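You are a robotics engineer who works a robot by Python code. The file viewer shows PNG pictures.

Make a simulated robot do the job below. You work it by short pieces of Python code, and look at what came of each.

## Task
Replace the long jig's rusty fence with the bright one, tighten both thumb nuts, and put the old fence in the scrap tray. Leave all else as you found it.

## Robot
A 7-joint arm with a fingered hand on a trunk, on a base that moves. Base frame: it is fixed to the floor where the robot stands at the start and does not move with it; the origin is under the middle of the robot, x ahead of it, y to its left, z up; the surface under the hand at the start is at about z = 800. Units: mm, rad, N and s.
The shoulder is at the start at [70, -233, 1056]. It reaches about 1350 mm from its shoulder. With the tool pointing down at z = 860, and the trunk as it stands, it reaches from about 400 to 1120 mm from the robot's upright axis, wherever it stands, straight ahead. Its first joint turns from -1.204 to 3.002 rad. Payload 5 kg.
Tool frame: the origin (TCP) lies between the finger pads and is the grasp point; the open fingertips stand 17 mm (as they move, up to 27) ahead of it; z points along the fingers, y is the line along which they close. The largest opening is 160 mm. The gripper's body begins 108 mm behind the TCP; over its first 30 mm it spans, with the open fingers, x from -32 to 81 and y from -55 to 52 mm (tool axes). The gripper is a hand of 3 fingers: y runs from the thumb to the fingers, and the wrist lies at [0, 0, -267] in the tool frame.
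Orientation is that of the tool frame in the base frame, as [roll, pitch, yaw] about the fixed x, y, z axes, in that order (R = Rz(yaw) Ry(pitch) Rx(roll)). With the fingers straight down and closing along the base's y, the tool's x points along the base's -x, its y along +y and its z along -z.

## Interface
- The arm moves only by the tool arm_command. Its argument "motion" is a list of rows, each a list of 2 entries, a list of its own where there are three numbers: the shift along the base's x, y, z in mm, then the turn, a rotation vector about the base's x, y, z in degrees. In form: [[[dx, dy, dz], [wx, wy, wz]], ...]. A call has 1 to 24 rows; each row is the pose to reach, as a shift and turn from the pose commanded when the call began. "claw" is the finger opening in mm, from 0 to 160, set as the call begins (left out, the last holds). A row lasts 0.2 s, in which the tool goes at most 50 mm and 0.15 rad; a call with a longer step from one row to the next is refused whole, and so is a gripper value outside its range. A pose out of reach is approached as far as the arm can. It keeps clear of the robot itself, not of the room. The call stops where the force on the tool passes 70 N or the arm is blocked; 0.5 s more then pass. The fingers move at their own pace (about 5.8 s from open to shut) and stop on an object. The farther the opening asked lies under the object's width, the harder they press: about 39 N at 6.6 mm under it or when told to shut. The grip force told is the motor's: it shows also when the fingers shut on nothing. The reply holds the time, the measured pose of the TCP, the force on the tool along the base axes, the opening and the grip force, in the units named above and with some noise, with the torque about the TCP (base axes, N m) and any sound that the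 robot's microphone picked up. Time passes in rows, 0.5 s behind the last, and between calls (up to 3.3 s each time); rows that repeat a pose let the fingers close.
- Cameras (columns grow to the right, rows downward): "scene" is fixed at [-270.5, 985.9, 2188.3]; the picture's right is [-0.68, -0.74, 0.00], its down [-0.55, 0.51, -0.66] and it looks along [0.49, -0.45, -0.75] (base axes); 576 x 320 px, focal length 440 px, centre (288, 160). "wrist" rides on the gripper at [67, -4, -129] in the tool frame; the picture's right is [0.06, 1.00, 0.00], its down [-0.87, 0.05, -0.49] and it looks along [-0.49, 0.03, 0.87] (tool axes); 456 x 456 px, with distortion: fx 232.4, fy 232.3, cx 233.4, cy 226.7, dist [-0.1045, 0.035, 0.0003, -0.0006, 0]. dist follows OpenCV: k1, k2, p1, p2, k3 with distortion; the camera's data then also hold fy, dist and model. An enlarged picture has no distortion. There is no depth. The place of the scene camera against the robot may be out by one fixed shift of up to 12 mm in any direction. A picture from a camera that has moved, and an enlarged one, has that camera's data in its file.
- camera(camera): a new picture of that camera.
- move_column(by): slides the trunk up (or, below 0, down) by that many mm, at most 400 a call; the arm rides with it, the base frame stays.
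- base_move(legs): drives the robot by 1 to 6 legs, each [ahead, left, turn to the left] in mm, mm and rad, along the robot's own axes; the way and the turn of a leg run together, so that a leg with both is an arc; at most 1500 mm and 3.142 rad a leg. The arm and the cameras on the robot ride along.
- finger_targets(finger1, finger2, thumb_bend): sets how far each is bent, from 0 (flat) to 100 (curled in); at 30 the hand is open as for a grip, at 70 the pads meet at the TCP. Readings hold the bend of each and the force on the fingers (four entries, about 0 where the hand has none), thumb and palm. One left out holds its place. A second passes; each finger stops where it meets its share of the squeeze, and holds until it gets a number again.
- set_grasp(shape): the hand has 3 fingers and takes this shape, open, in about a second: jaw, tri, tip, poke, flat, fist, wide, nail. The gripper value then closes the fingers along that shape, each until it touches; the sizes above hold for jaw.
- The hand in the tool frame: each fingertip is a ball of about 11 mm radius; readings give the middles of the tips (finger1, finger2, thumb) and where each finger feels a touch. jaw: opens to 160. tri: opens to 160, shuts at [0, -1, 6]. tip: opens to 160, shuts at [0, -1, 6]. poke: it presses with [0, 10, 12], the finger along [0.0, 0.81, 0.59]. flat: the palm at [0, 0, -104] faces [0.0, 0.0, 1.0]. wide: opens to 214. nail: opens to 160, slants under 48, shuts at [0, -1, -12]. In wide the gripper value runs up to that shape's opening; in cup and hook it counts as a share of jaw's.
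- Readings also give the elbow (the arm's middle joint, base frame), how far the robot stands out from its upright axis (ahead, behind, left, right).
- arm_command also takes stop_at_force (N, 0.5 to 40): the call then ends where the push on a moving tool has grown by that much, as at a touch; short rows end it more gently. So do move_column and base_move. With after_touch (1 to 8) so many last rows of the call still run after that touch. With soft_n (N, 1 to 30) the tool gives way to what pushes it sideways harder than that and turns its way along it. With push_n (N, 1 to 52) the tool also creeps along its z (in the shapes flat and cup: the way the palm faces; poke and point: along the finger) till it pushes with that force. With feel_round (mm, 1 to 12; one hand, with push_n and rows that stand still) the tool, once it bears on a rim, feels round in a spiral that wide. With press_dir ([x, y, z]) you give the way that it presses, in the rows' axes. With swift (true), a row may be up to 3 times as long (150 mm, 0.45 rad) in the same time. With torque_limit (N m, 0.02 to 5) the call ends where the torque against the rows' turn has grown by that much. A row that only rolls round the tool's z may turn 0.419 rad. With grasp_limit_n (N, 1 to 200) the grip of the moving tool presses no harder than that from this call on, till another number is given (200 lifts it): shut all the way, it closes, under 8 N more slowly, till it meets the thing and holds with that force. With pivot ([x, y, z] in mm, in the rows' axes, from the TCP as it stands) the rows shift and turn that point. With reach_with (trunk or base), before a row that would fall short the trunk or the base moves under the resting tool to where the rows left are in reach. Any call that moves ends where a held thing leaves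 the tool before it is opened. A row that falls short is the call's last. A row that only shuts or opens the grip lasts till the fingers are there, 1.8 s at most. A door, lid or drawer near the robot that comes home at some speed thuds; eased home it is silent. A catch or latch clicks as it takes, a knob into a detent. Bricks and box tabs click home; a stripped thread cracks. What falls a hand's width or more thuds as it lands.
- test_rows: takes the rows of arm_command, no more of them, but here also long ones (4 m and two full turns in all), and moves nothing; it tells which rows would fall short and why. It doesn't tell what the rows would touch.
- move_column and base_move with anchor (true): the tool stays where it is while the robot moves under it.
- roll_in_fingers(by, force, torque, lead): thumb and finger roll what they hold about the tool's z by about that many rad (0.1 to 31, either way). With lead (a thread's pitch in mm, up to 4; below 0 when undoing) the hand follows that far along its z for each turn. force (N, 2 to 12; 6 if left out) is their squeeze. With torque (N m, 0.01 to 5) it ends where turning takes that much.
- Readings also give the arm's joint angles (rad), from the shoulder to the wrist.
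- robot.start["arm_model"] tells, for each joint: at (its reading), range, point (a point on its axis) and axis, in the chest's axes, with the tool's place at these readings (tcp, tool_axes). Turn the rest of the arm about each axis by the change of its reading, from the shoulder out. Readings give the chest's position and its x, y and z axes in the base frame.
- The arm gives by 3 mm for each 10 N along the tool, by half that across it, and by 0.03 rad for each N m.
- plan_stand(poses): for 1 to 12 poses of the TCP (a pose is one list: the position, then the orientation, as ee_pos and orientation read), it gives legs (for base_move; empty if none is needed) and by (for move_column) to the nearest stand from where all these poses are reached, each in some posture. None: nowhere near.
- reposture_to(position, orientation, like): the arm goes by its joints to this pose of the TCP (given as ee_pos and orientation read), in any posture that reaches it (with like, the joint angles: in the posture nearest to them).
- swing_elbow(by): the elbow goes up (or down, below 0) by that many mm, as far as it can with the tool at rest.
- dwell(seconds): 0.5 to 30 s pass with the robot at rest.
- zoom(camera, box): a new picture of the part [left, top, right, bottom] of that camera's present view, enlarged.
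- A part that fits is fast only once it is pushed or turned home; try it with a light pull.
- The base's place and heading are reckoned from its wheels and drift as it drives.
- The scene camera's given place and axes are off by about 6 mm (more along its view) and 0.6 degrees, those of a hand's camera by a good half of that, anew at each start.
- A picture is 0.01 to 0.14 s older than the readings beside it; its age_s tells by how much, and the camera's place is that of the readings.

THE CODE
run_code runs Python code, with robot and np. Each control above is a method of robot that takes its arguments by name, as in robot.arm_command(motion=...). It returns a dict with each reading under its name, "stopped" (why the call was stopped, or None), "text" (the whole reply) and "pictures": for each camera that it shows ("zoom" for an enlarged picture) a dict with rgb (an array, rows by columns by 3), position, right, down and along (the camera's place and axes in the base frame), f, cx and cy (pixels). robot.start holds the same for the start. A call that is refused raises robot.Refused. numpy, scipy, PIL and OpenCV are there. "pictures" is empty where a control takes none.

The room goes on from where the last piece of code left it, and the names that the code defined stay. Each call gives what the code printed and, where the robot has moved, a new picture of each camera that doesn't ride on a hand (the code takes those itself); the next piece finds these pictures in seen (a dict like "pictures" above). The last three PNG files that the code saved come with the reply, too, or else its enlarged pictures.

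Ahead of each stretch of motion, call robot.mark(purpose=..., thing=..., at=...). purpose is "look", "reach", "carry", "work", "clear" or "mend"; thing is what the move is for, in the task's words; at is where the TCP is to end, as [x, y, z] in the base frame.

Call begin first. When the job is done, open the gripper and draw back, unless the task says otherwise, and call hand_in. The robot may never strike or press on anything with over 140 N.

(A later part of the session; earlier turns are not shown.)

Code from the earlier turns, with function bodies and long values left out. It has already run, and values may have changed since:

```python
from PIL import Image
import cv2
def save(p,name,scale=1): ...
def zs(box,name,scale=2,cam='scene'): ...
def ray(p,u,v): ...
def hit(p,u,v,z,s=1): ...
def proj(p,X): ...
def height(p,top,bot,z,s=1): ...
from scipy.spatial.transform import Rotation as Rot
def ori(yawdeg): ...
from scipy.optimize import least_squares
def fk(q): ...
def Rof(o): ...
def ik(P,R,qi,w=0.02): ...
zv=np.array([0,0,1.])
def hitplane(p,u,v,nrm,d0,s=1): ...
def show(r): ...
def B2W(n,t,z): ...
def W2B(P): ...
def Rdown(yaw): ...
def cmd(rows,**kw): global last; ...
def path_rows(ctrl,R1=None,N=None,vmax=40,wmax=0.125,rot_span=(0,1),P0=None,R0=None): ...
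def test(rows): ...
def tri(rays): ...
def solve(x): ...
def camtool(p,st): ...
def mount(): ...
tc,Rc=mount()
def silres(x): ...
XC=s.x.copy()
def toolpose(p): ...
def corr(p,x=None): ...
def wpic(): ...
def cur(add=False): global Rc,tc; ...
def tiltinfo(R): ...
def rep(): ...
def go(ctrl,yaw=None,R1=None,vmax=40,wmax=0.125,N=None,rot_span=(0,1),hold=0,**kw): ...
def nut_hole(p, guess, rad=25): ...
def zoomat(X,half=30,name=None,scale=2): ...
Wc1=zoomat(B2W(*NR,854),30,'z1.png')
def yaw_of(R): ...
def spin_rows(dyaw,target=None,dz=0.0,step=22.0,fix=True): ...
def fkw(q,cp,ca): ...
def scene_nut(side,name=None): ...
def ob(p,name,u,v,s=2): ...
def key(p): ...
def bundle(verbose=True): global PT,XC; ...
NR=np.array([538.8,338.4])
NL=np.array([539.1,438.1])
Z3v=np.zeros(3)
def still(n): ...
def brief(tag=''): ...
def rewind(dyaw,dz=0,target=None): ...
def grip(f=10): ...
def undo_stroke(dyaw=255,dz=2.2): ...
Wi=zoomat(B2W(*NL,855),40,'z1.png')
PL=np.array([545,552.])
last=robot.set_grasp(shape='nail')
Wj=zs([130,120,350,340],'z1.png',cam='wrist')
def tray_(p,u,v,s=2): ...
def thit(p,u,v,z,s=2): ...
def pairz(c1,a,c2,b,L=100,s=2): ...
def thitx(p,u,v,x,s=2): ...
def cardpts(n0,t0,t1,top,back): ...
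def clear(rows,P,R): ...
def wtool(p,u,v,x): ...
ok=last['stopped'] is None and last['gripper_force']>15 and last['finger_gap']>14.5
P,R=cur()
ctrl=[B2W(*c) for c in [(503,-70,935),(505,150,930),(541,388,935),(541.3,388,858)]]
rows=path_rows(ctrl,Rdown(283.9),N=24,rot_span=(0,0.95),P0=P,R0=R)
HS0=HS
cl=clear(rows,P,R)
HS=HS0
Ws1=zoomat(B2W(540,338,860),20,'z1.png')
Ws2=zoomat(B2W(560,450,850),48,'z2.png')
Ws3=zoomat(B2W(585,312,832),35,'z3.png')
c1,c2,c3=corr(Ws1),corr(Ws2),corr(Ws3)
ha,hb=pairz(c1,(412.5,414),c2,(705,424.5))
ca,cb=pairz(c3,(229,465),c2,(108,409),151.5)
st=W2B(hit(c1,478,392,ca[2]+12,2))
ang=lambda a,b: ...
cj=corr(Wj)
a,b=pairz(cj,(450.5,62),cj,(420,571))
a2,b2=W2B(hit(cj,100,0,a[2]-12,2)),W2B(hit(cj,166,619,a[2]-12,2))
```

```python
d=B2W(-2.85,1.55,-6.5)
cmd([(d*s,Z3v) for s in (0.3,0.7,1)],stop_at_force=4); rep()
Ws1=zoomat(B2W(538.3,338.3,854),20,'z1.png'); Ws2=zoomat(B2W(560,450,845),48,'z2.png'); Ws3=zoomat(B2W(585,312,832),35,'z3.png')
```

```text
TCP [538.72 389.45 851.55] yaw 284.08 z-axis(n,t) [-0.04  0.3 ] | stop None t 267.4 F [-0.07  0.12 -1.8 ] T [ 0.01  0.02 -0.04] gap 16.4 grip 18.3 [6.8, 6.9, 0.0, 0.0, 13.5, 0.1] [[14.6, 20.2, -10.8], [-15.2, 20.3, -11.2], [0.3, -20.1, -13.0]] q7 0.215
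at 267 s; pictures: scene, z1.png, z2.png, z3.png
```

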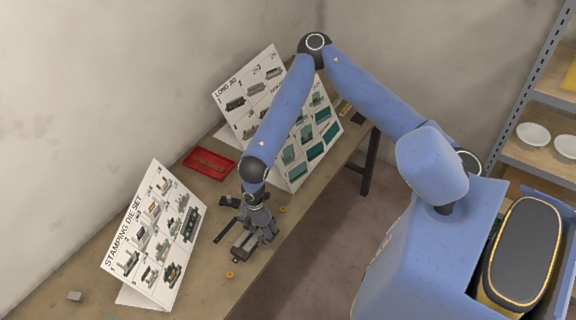

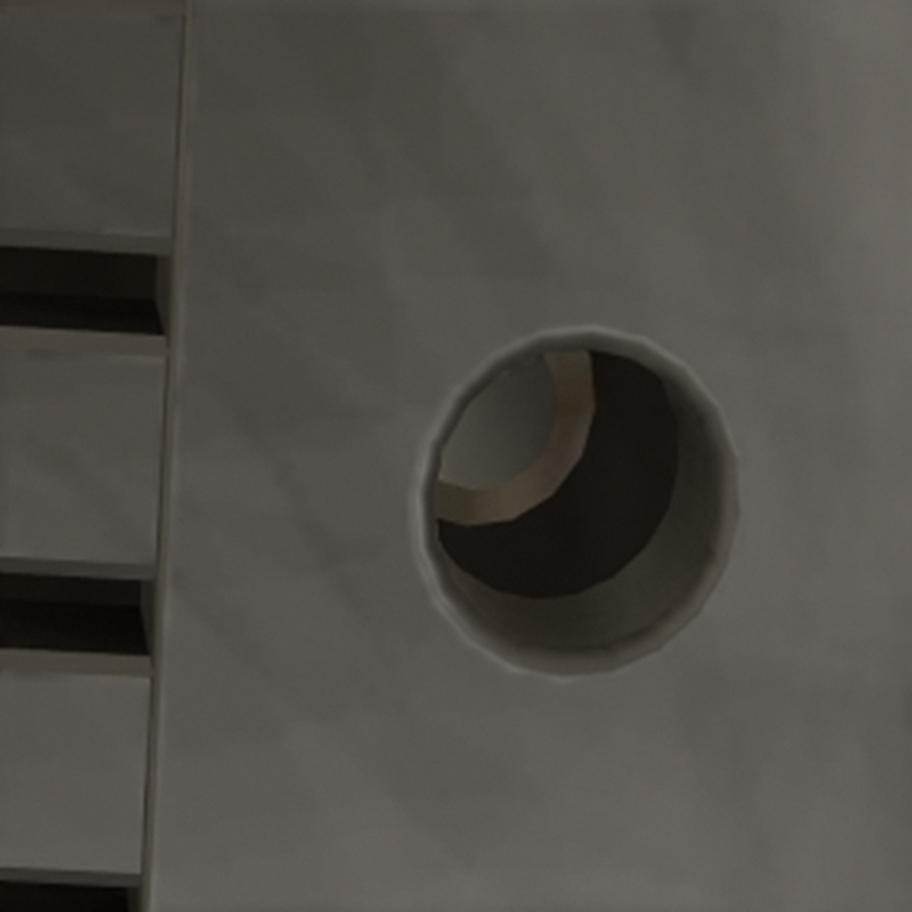

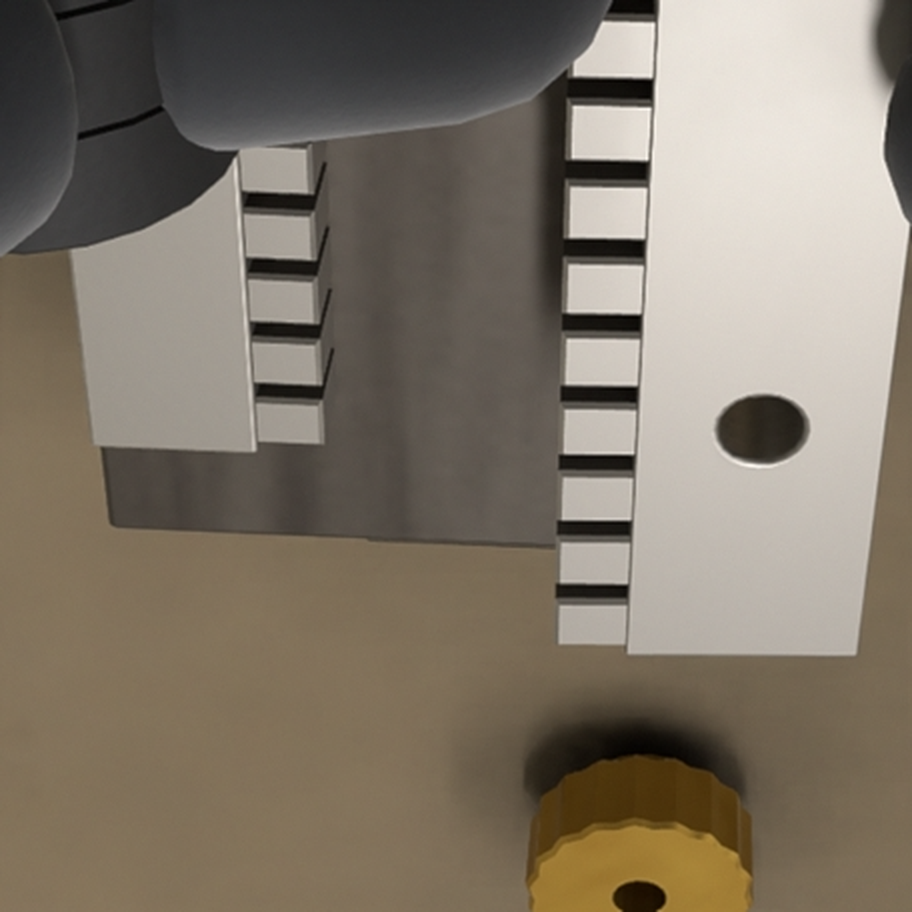

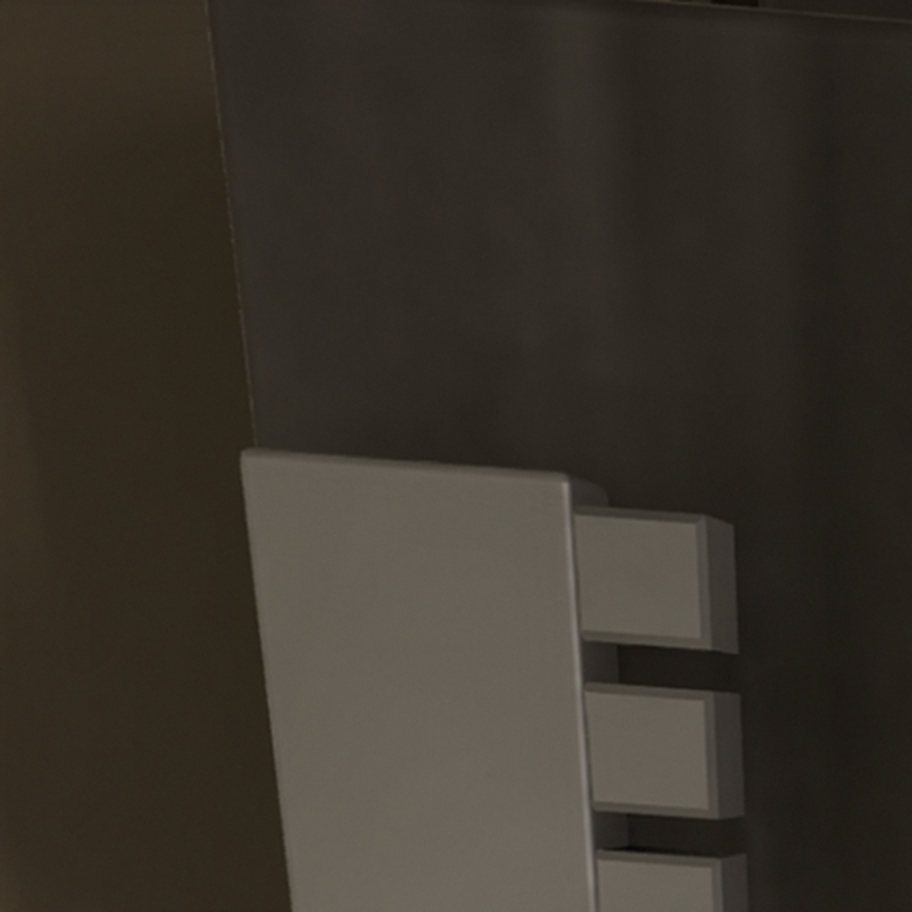

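```python
c1,c2,c3=corr(Ws1),corr(Ws2),corr(Ws3)
ha,hb=pairz(c1,(574,504),c2,(762.5,430)); ca,cb=pairz(c3,(240,453),c2,(94,444),151.5); print(ha,hb,ca,cb,ang(ha,hb),ang(ca,cb))
st=W2B(hit(c1,477,406,ca[2]+12,2)); hbm=W2B(hit(c1,536,447,ha[2]-8,2)); print(st,hbm)
e=(st-hbm)*0.9
rows=[(B2W(e[0],e[1],z),Z3v) for z in (0,-0.5,-1.5,-3,-5,-8,-12,-16,-19,-21,-22.5,-24)]
cmd(rows,stop_at_force=5); rep(); print(last.get('touch'))
Wr=zs([130,85,360,315],'z1.png',cam='wrist'); zs([230,205,285,260],'z2.png')
```

```text
[535.46 338.96 853.58] [535.05 438.96 853.58] [595.42 312.16 832.43] [595.18 463.66 832.43] 0.23569939106873308 0.09043291759179305
[537.45 338.04 844.43] [535.94 338.77 845.58]
TCP [540.67 387.89 831.39] yaw 284.17 z-axis(n,t) [-0.15  0.23] | stop stopped in row 12: the force on the tool changed by as much as was asked; the commanded pose now lies on the row's line, as far along as the tool got t 270.6 F [ 0.46  0.19 -2.4 ] T [-0.   -0.02 -0.02] gap 16.4 grip 18.3 [8.2, 8.6, 0.0, 0.0, 16.3, 0.1] [[14.6, 20.2, -10.8], [-15.2, 20.3, -11.2], [0.4, -20.7, -13.1]] q7 0.204
[[16.1, 12.8, -0.4], [-15.3, 12.9, -2.0], [0.0, -13.3, -2.3]]
at 271 s; pictures: scene, z1.png, z2.png
```

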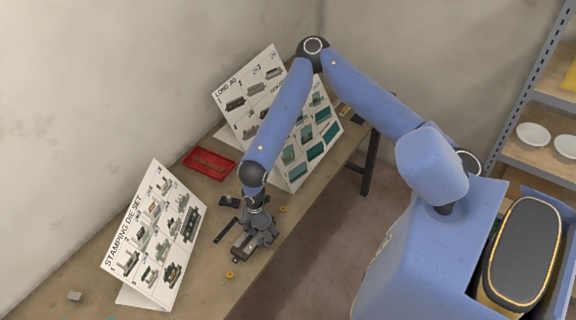

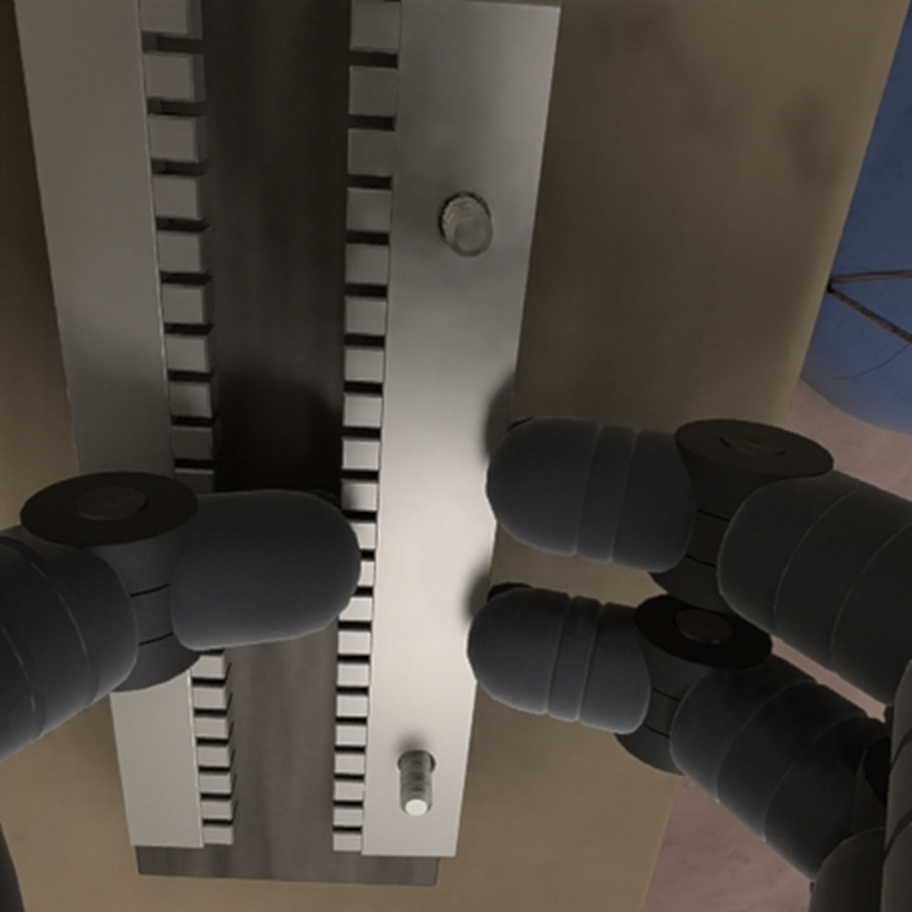

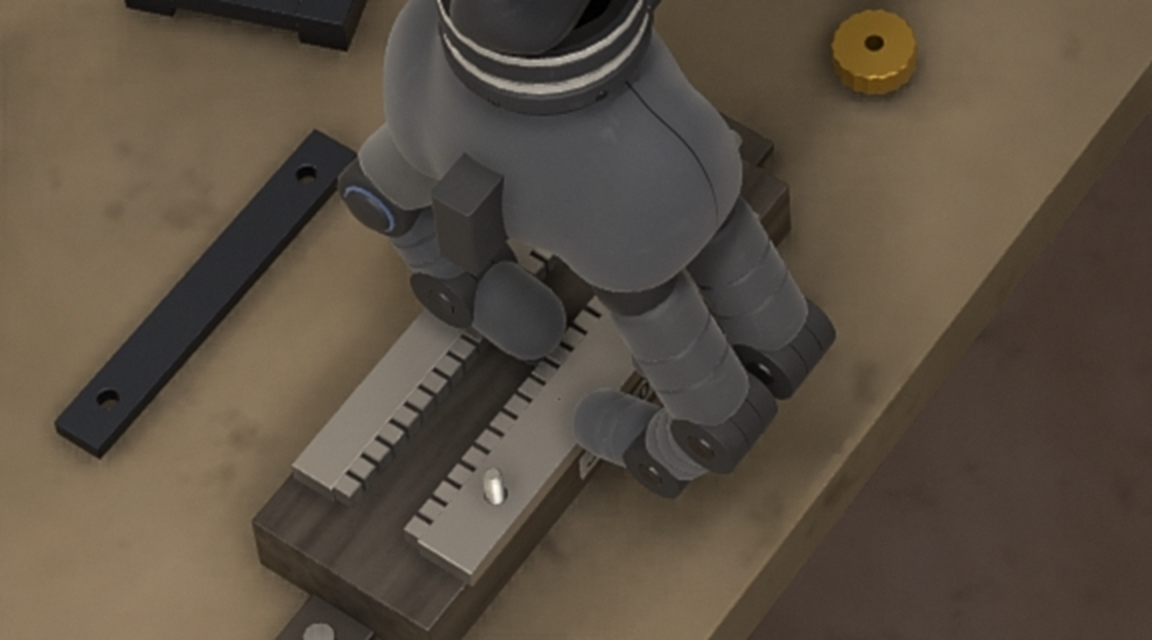

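```python
robot.mark(purpose='clear',thing='bright fence',at=list(B2W(541,388,865)))
cmd(still(3),claw=24); brief('open')
robot.mark(purpose='reach',thing='clamp bar',at=list(B2W(671,416,805)))
go([(540.7,388,890),(560,392,890),(671,416,890),(671,416,822)],yaw=284,vmax=26,claw=20)
Wt=zs([130,100,350,320],'z1.png',cam='wrist'); zs([225,205,285,265],'z2.png')
```

```text
open TCP [540.03 391.18 830.78] stop None t 271.9 F [ 0.   -0.12 -0.29] Tz 0.02 gap 23.7 [0.0, 0.0, 0.0, 0.0, 0.0, 0.1] q7 0.204 
TCP [672.61 413.36 822.46] yaw 284.22 z-axis(n,t) [-0.16  0.21] | stop None t 274.4 F [0.05 0.19 0.2 ] T [-0.03 -0.02 -0.01] gap 19.1 grip 0.1 [0.0, 0.1, 0.0, 0.0, 0.1, 0.0] [[15.1, 19.5, -12.5], [-14.7, 20.3, -12.5], [0.1, -22.3, -13.0]] q7 -0.038
at 274 s; pictures: scene, z1.png, z2.png
```

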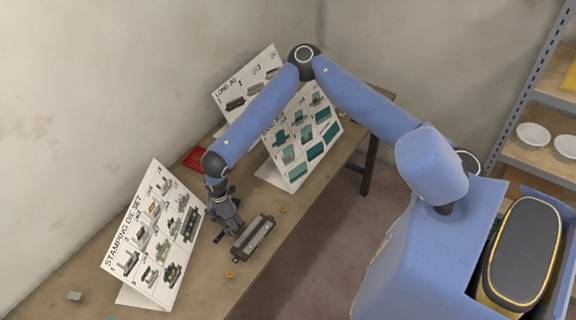

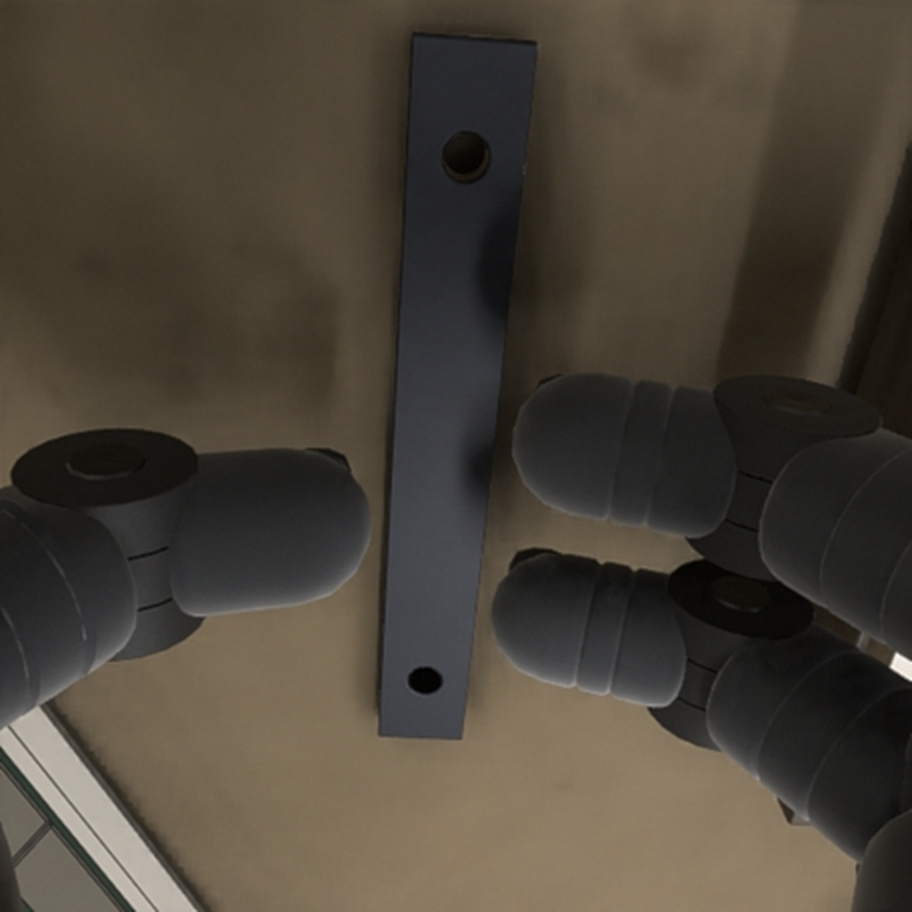

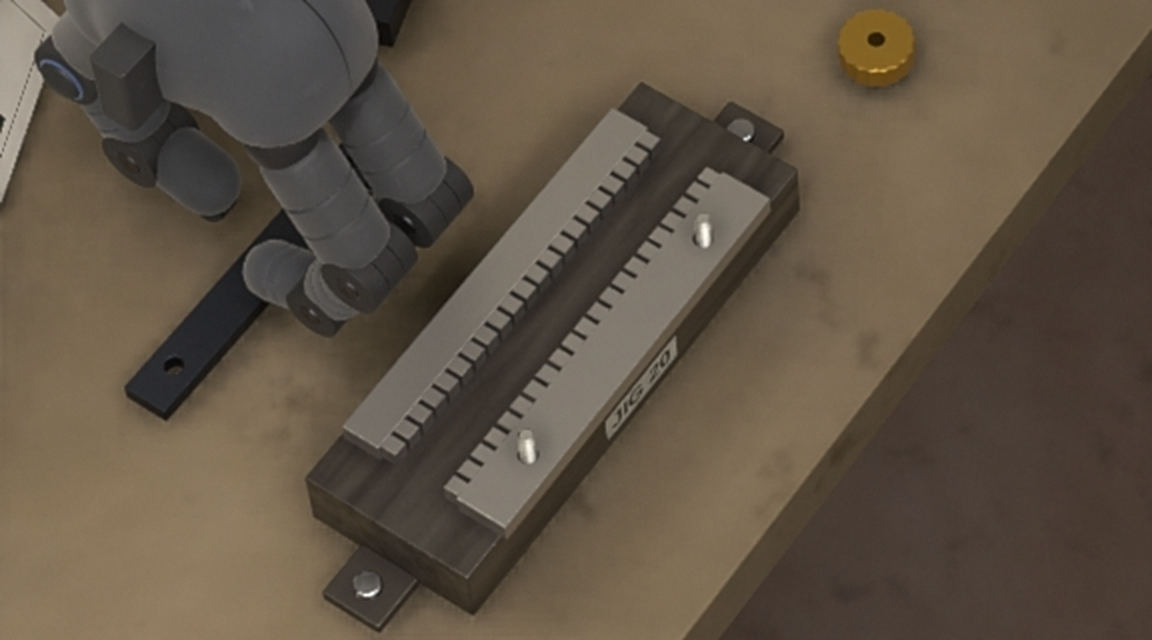

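```python
c=corr(Wt); sa,sb=pairz(c,(466.5,157),c,(425,680)); zt=sa[2]; fc=(sa+sb)/2; yw=284+ang(sa,sb); print(sa,sb,fc,yw)
go([(fc[0],fc[1],815),(fc[0],fc[1],zt-3.3)],yaw=yw,N=6,stop_at_force=4); print(last.get('touch'))
assert last['stopped'] is None
cmd(still(7),claw=0,grasp_limit_n=14); rep(); print(last.get('touch'),last.get('mean force'))
if last['gripper_force']>12:
    robot.mark(purpose='carry',thing='clamp bar',at=list(B2W(538.5,388,837)))
    go([(fc[0],fc[1],890),(650,412,895),(538.8,388.2,895),(538.8,388.2,854)],yaw=284.1,vmax=20); print(last.get('touch'))
    Ws1=zoomat(B2W(538.3,338.3,857),20,'z1.png'); Ws2=zoomat(B2W(560,450,845),48,'z2.png'); Ws3=zoomat(B2W(585,312,832),35,'z3.png')
```

```text
[671.22 364.67 805.89] [671.09 464.67 805.89] [671.16 414.67 805.89] 284.07462969227794
TCP [670.02 414.69 802.27] yaw 283.72 z-axis(n,t) [-0.3  -0.22] | stop None t 275.9 F [-0.46  0.63  0.2 ] T [-0.02  0.01  0.01] gap 19.1 grip 0.0 [0.0, 0.0, 0.1, 0.0, 0.0, 0.0] [[15.1, 19.5, -12.5], [-14.7, 20.3, -12.5], [0.1, -22.3, -13.0]] q7 -0.031
None
TCP [670.39 414.93 802.54] yaw 283.96 z-axis(n,t) [-0.31  0.01] | stop None t 277.9 F [ 0.34 -0.7   1.9 ] T [-0.   -0.02  0.07] gap 10.5 grip 14.0 [5.0, 5.8, 0.1, 0.0, 11.0, 0.1] [[14.6, 15.8, -12.2], [-15.4, 16.2, -11.4], [0.8, -17.7, -13.1]] q7 -0.033
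[[13.9, 8.5, -2.8], [-16.0, 9.7, -3.4], [1.4, -10.6, -2.1]] [-0.2, -0.02, 1.46]
TCP [537.93 386.5  852.75] yaw 283.85 z-axis(n,t) [-0.19 -0.13] | stop None t 281.1 F [ 1.19  0.63 -1.3 ] T [-0.04 -0.03  0.02] gap 9.0 grip 14.1 [5.6, 5.5, 0.0, 0.1, 11.3, 0.0] [[14.6, 15.8, -12.2], [-15.4, 16.2, -11.4], [0.3, -16.5, -13.1]] q7 0.218
[[15.4, 7.8, -1.5], [-15.1, 9.0, -2.4], [0.7, -10.0, -1.7]]
at 281 s; pictures: scene, z1.png, z2.png, z3.png
```

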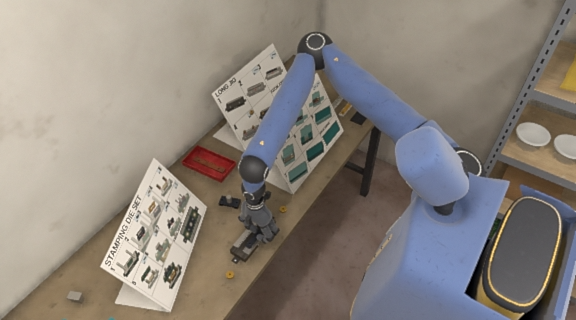

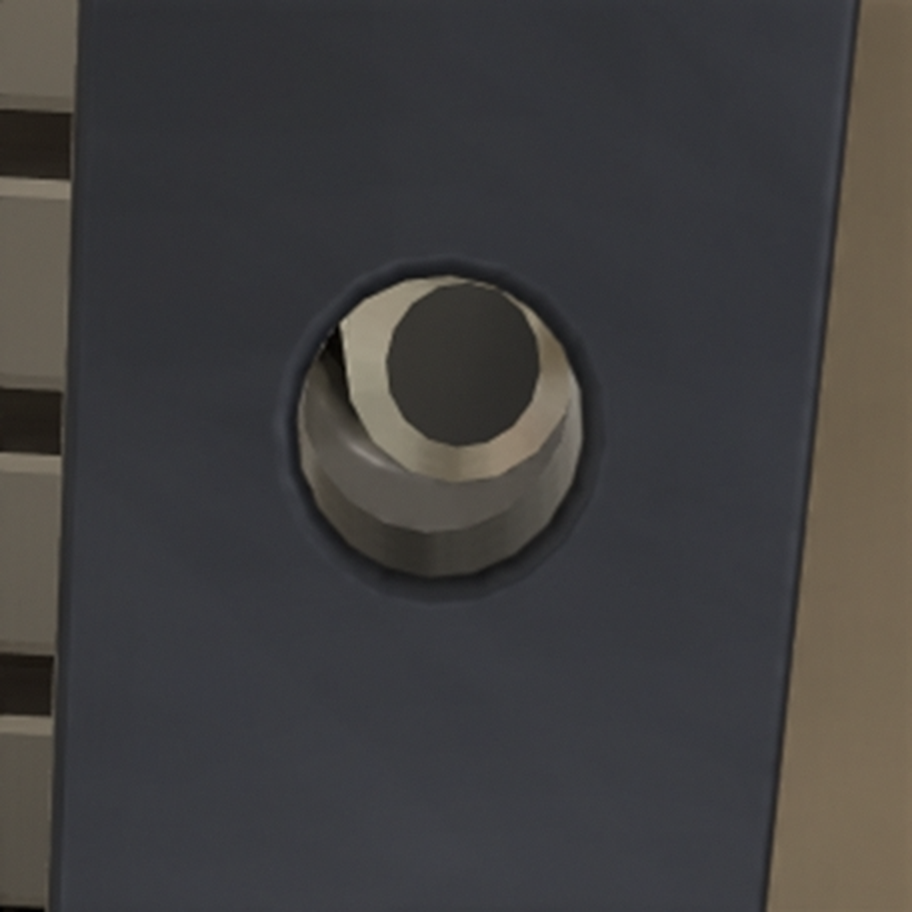

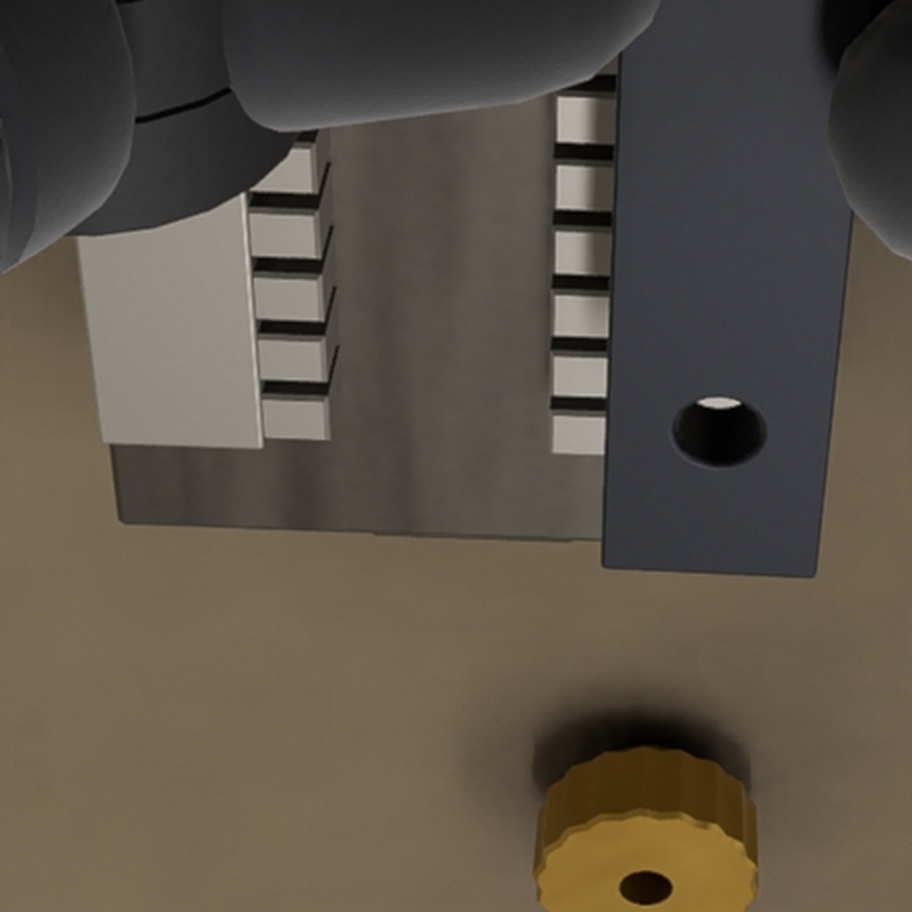

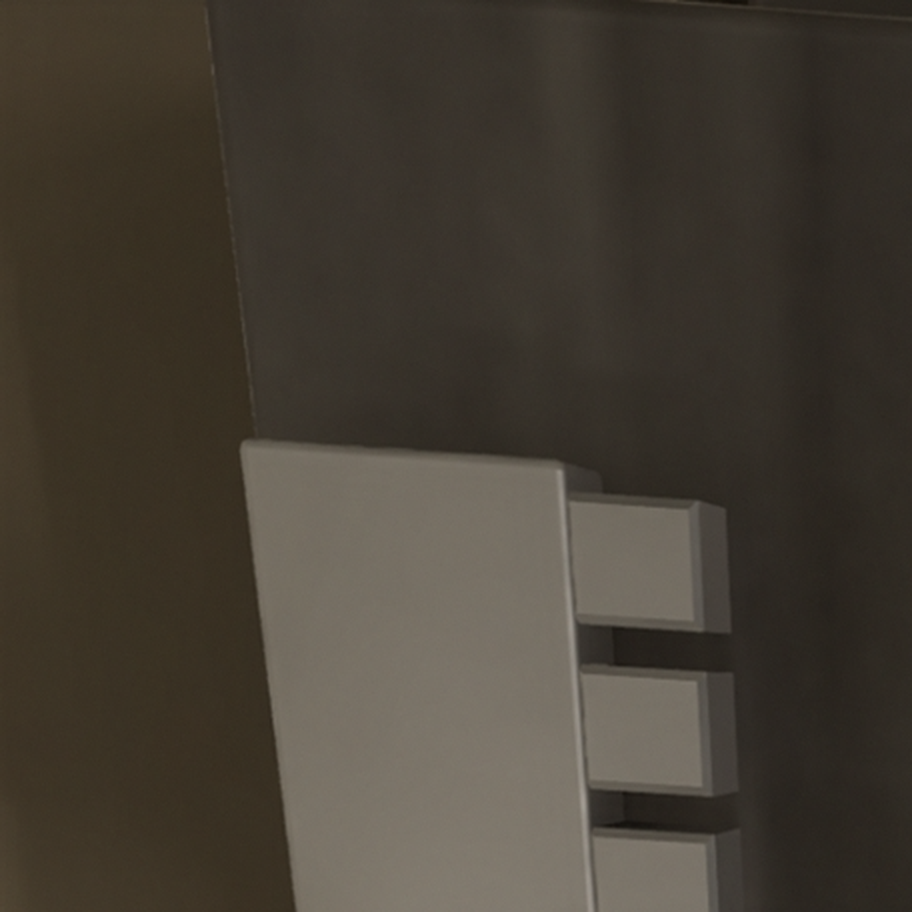

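```python
c1,c2,c3=corr(Ws1),corr(Ws2),corr(Ws3)
ha,hb=pairz(c1,(440,428),c2,(719,433)); ca,cb=pairz(c3,(240,442),c2,(103,442),151.5); print(ha,hb,ca,cb,ang(ha,hb),ang(ca,cb))
st=W2B(hit(c1,463,364,ca[2]+12,2)); print(st)
e=(st-ha)*0.8; da=ang(ca,cb)+0.12-ang(ha,hb); print(e,da)
assert abs(da)<1.5 and np.linalg.norm(e[:2])<2
rows=[(B2W(e[0]-np.radians(da)*50,e[1],z),zv*da) for z in (-1,-2.5,-4,-5.5,-8,-11,-14,-16,-17.5,-19)]
cmd(rows,stop_at_force=5); rep(); print(last.get('touch'))
Wr=zs([130,85,360,315],'z1.png',cam='wrist'); zs([230,205,285,260],'z2.png')
```

```text
[538.66 337.6  855.56] [538.55 437.6  855.56] [595.74 311.8  832.14] [595.19 463.3  832.14] 0.0634950458166227 0.20786681955684677
[537.66 337.64 844.14]
[-0.8   0.03 -9.13] 0.2643717737402241
TCP [537.83 388.39 838.12] yaw 284.25 z-axis(n,t) [ 0.42 -0.04] | stop stopped in row 10: the force on the tool changed by as much as was asked; the commanded pose now lies on the row's line, as far along as the tool got t 283.7 F [-2.04  0.1   0.4 ] T [ 0.03 -0.02 -0.04] gap 8.9 grip 13.9 [6.3, 7.2, 0.1, 0.1, 11.4, 0.0] [[14.9, 16.0, -10.7], [-15.2, 16.8, -10.4], [0.3, -16.5, -13.1]] q7 0.215
[[16.2, 9.3, -2.6], [-13.6, 8.4, -2.0], [-1.1, -9.2, -1.9]]
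at 284 s; pictures: scene, z1.png, z2.png
```

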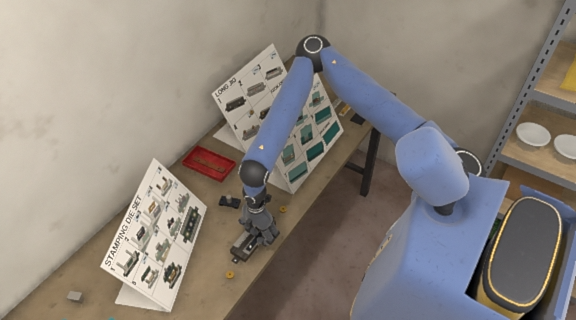

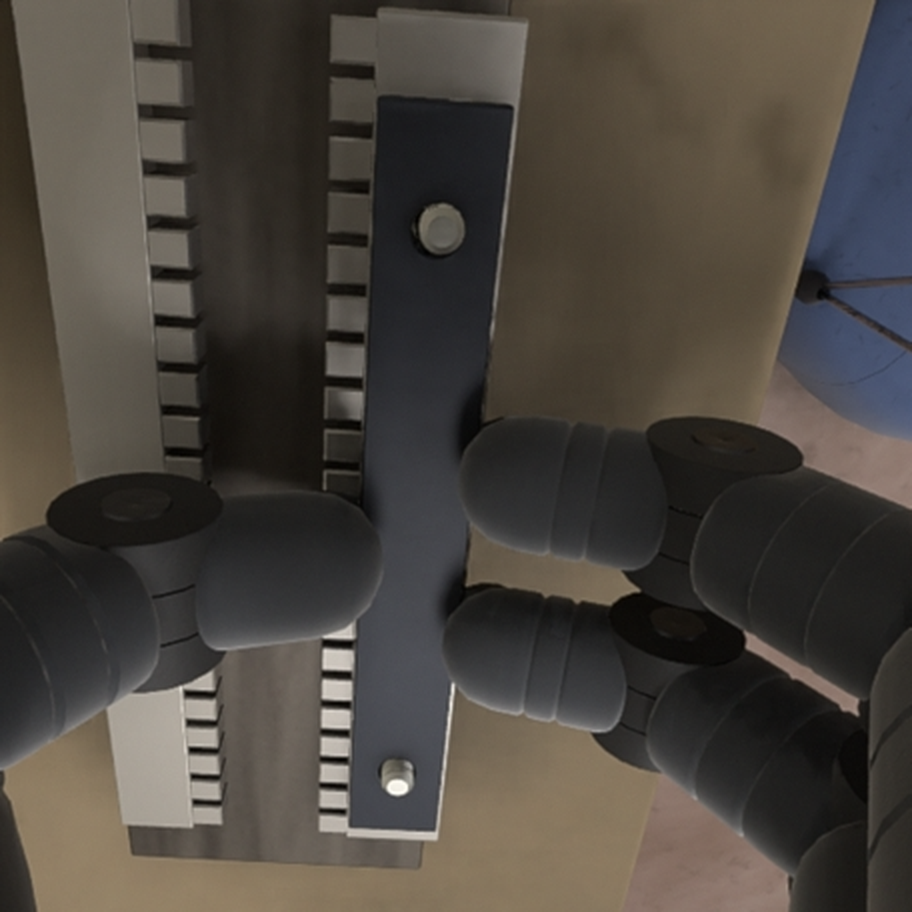

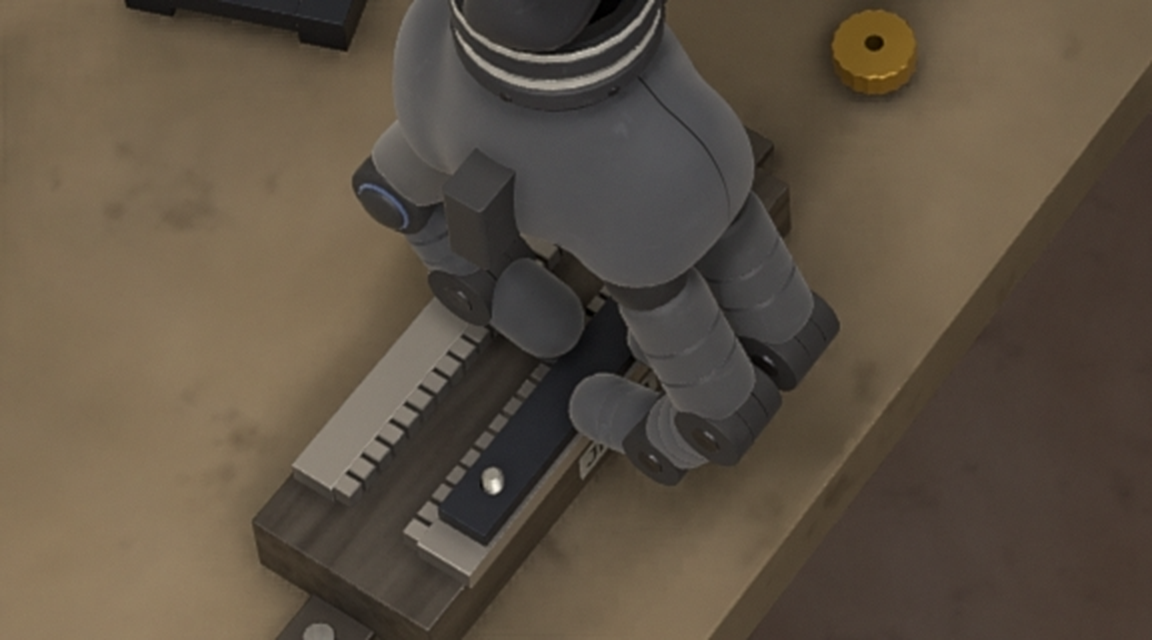

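```python
robot.mark(purpose='clear',thing='clamp bar',at=list(B2W(539,400,890)))
cmd(still(3),claw=22); brief('open')
go([(538,388.4,870),(539,402,892)],yaw=294,rot_span=(0.35,1),vmax=22,claw=46)
robot.mark(purpose='reach',thing='left thumb nut',at=list(B2W(*PL,820)))
last=robot.set_grasp(shape='tip')
go([(542,500,905),(*PL,895),(*PL,842)],yaw=0,N=20,claw=36)
Wu=zoomat(B2W(*PL,816),40,'z1.png'); zs([215,205,290,285],'z2.png')
```

```text
open TCP [538.13 388.45 837.94] stop None t 285.2 F [-0.29  0.04  0.13] Tz -0.02 gap 20.6 [0.1, 0.0, 0.1, 0.1, 0.0, 0.0] q7 0.213 
TCP [534.83 399.69 891.66] yaw 294.16 z-axis(n,t) [ 0.15 -0.17] | stop None t 286.5 F [ 0.51 -0.02  0.2 ] T [ 0.01 -0.02  0.01] gap 46.6 grip 0.1 [0.0, 0.0, 0.1, 0.0, 0.0, 0.1] [[14.4, 32.4, -10.6], [-14.9, 32.0, -10.6], [-0.7, -35.1, -13.0]] q7 0.066
TCP [549.   553.08 838.7 ] yaw 0.01 z-axis(n,t) [-0.16 -0.38] | stop None t 291.8 F [-0.24  0.68  1.  ] T [-0.02  0.04  0.03] gap 36.5 grip 0.1 [0.1, 0.0, 0.0, 0.0, 0.0, 0.0] [[15.4, 27.8, 6.2], [-14.3, 28.8, 6.0], [0.5, -30.2, 4.6]] q7 -1.018
at 292 s; pictures: scene, z1.png, z2.png
```

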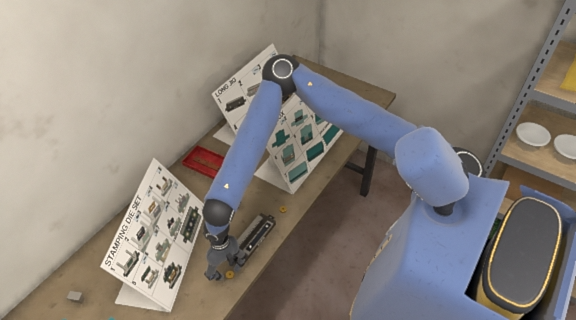

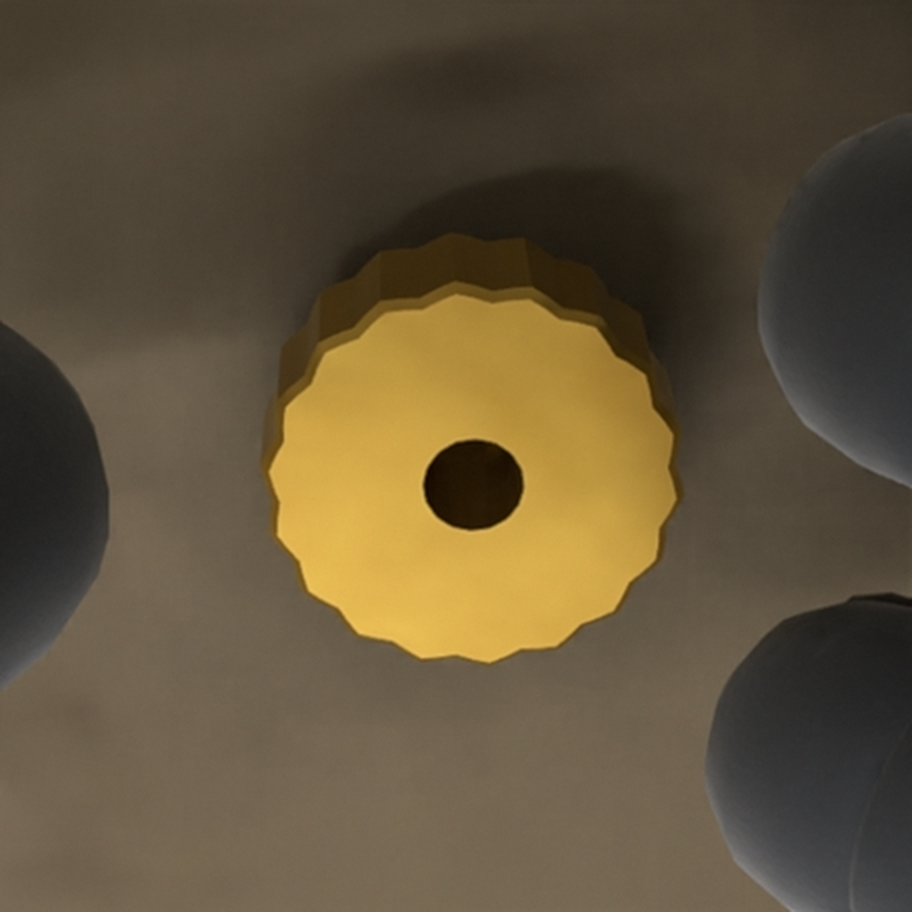

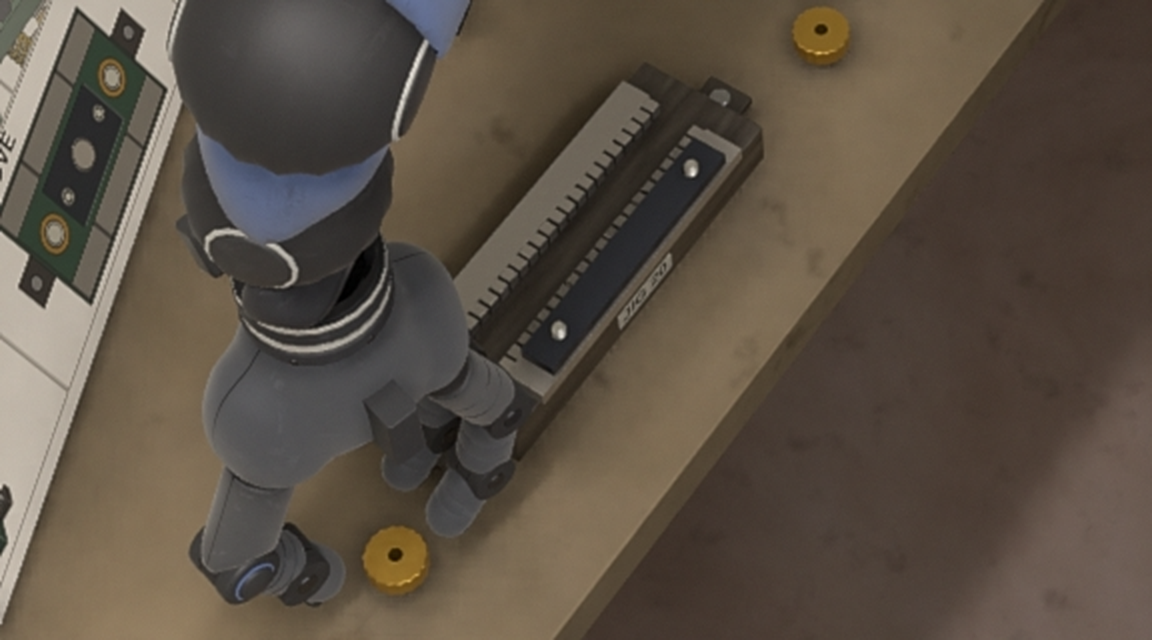

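```python
from scipy.ndimage import map_coordinates, gaussian_filter
def toolcam(p):
    q=dict(p); R=Rot.from_rotvec(XC[3:6]).as_matrix()@Rc; q['position']=tc+XC[:3]; q['right'],q['down'],q['along']=R.T; return q
def nutfit(p,guess,Rm=None,name=None):
    """pose of the nut's top face in the tool frame"""
    q=toolcam(p); im=np.asarray(p['rgb']).astype(float); yel=gaussian_filter(im[...,0]-im[...,2],0.8); red=gaussian_filter(im[...,0]+im[...,1],0.8)
    g=proj(q,guess); sc=np.linalg.norm(proj(q,guess+np.array([0,1,0]))-g)
    h,_=nut_hole(p,g,int(sc*6.5)); C=hit(q,*h,guess[2]); pts=[]
    for a in np.radians(np.arange(0,360,1.5)):
        rr=np.arange(10.5,15,0.04); uv=np.array([proj(q,C+r*np.array([np.cos(a),np.sin(a),0])) for r in (rr[0],rr[-1])])
        U=np.linspace(uv[0],uv[1],len(rr)); v=map_coordinates(red,[U[:,1]-.5,U[:,0]-.5],order=1); y=map_coordinates(yel,[U[:,1]-.5,U[:,0]-.5],order=1)
        if y[0]<40: continue
        gr=-np.gradient(v); idx=[i for i in range(2,len(rr)-2) if gr[i]>=gr[i-1] and gr[i]>gr[i+1] and gr[i]>0.008*v[0]]
        if idx: pts.append(U[idx[0]])
    pts=np.array(pts); D=np.array([ray(q,*u)[1] for u in pts]); o=q['position']; dh=ray(q,*h)[1]
    def f(x):
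        R=Rot.from_rotvec([x[3],x[4],0]).as_matrix(); n=R[:,2]; c=x[:3]
        X=(o+D*(((c-o)@n)/(D@n))[:,None]-c)@R; r=np.hypot(X[:,0],X[:,1]); ph=(np.arctan2(X[:,1],X[:,0])*18/(2*np.pi)+x[5])%1
        H=(o+dh*((c-o)@n)/(dh@n)-c)@R
        return np.r_[r-(x[6]+x[7]*(abs(ph-.5)*2-.5)),H[:2]*1.5,(x[2]-guess[2])*10 if Rm is None else (x[6]-Rm)*100]
    best=min((least_squares(f,np.r_[C,0,0,ph,13.2 if Rm is None else Rm,0.7],loss='cauchy',f_scale=0.08) for ph in (0,.25,.5,.75)),key=lambda s:s.cost); x=best.x
    inl=abs(best.fun[:len(pts)])<0.15
    if name:
        I=cv2.resize(np.asarray(p['rgb']).astype(np.uint8),None,fx=2,fy=2)
        for u,k in zip(pts,inl): cv2.circle(I,(int(u[0]*2),int(u[1]*2)),1,(0,255,0) if k else (255,0,0),-1)
        Image.fromarray(I).save(name)
    n=Rot.from_rotvec([x[3],x[4],0]).as_matrix()[:,2]
    print('nut top (tool)',x[:3],'axis tilt deg',np.degrees(n[:2]),'R',x[6:].round(2),'phase deg',round(((x[5]+(0.5 if x[7]<0 else 0))%1)*20,1),'inl',inl.sum(),len(pts))
    return x[:3],n,x
def intool(p,X):
    P,R=toolpose(p); return R.T@(X-P)
nutfit(Wc1,intool(Wc1,B2W(*NR,855.3)),name='z1.png'); nutfit(Wi,intool(Wi,B2W(*NL,855.3))); nutfit(Wu,intool(Wu,B2W(*PL,816)),name='z2.png')
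print(W2B(last['ee_pos']))
```

```text
nut top (tool) [-0.46  1.26  1.45] axis tilt deg [ 0.26 -0.37] R [13.15 -0.67] phase deg 0.5 inl 240 240
nut top (tool) [ 1.74 -1.45 24.83] axis tilt deg [-0.68  1.06] R [13.07  0.62] phase deg 0.7 inl 171 240
nut top (tool) [-5.02  3.44 22.72] axis tilt deg [ 0.25 -0.4 ] R [12.9   0.65] phase deg 8.9 inl 223 240
[550.04 554.71 838.9 ]
at 292 s; pictures: z1.png, z2.png
```

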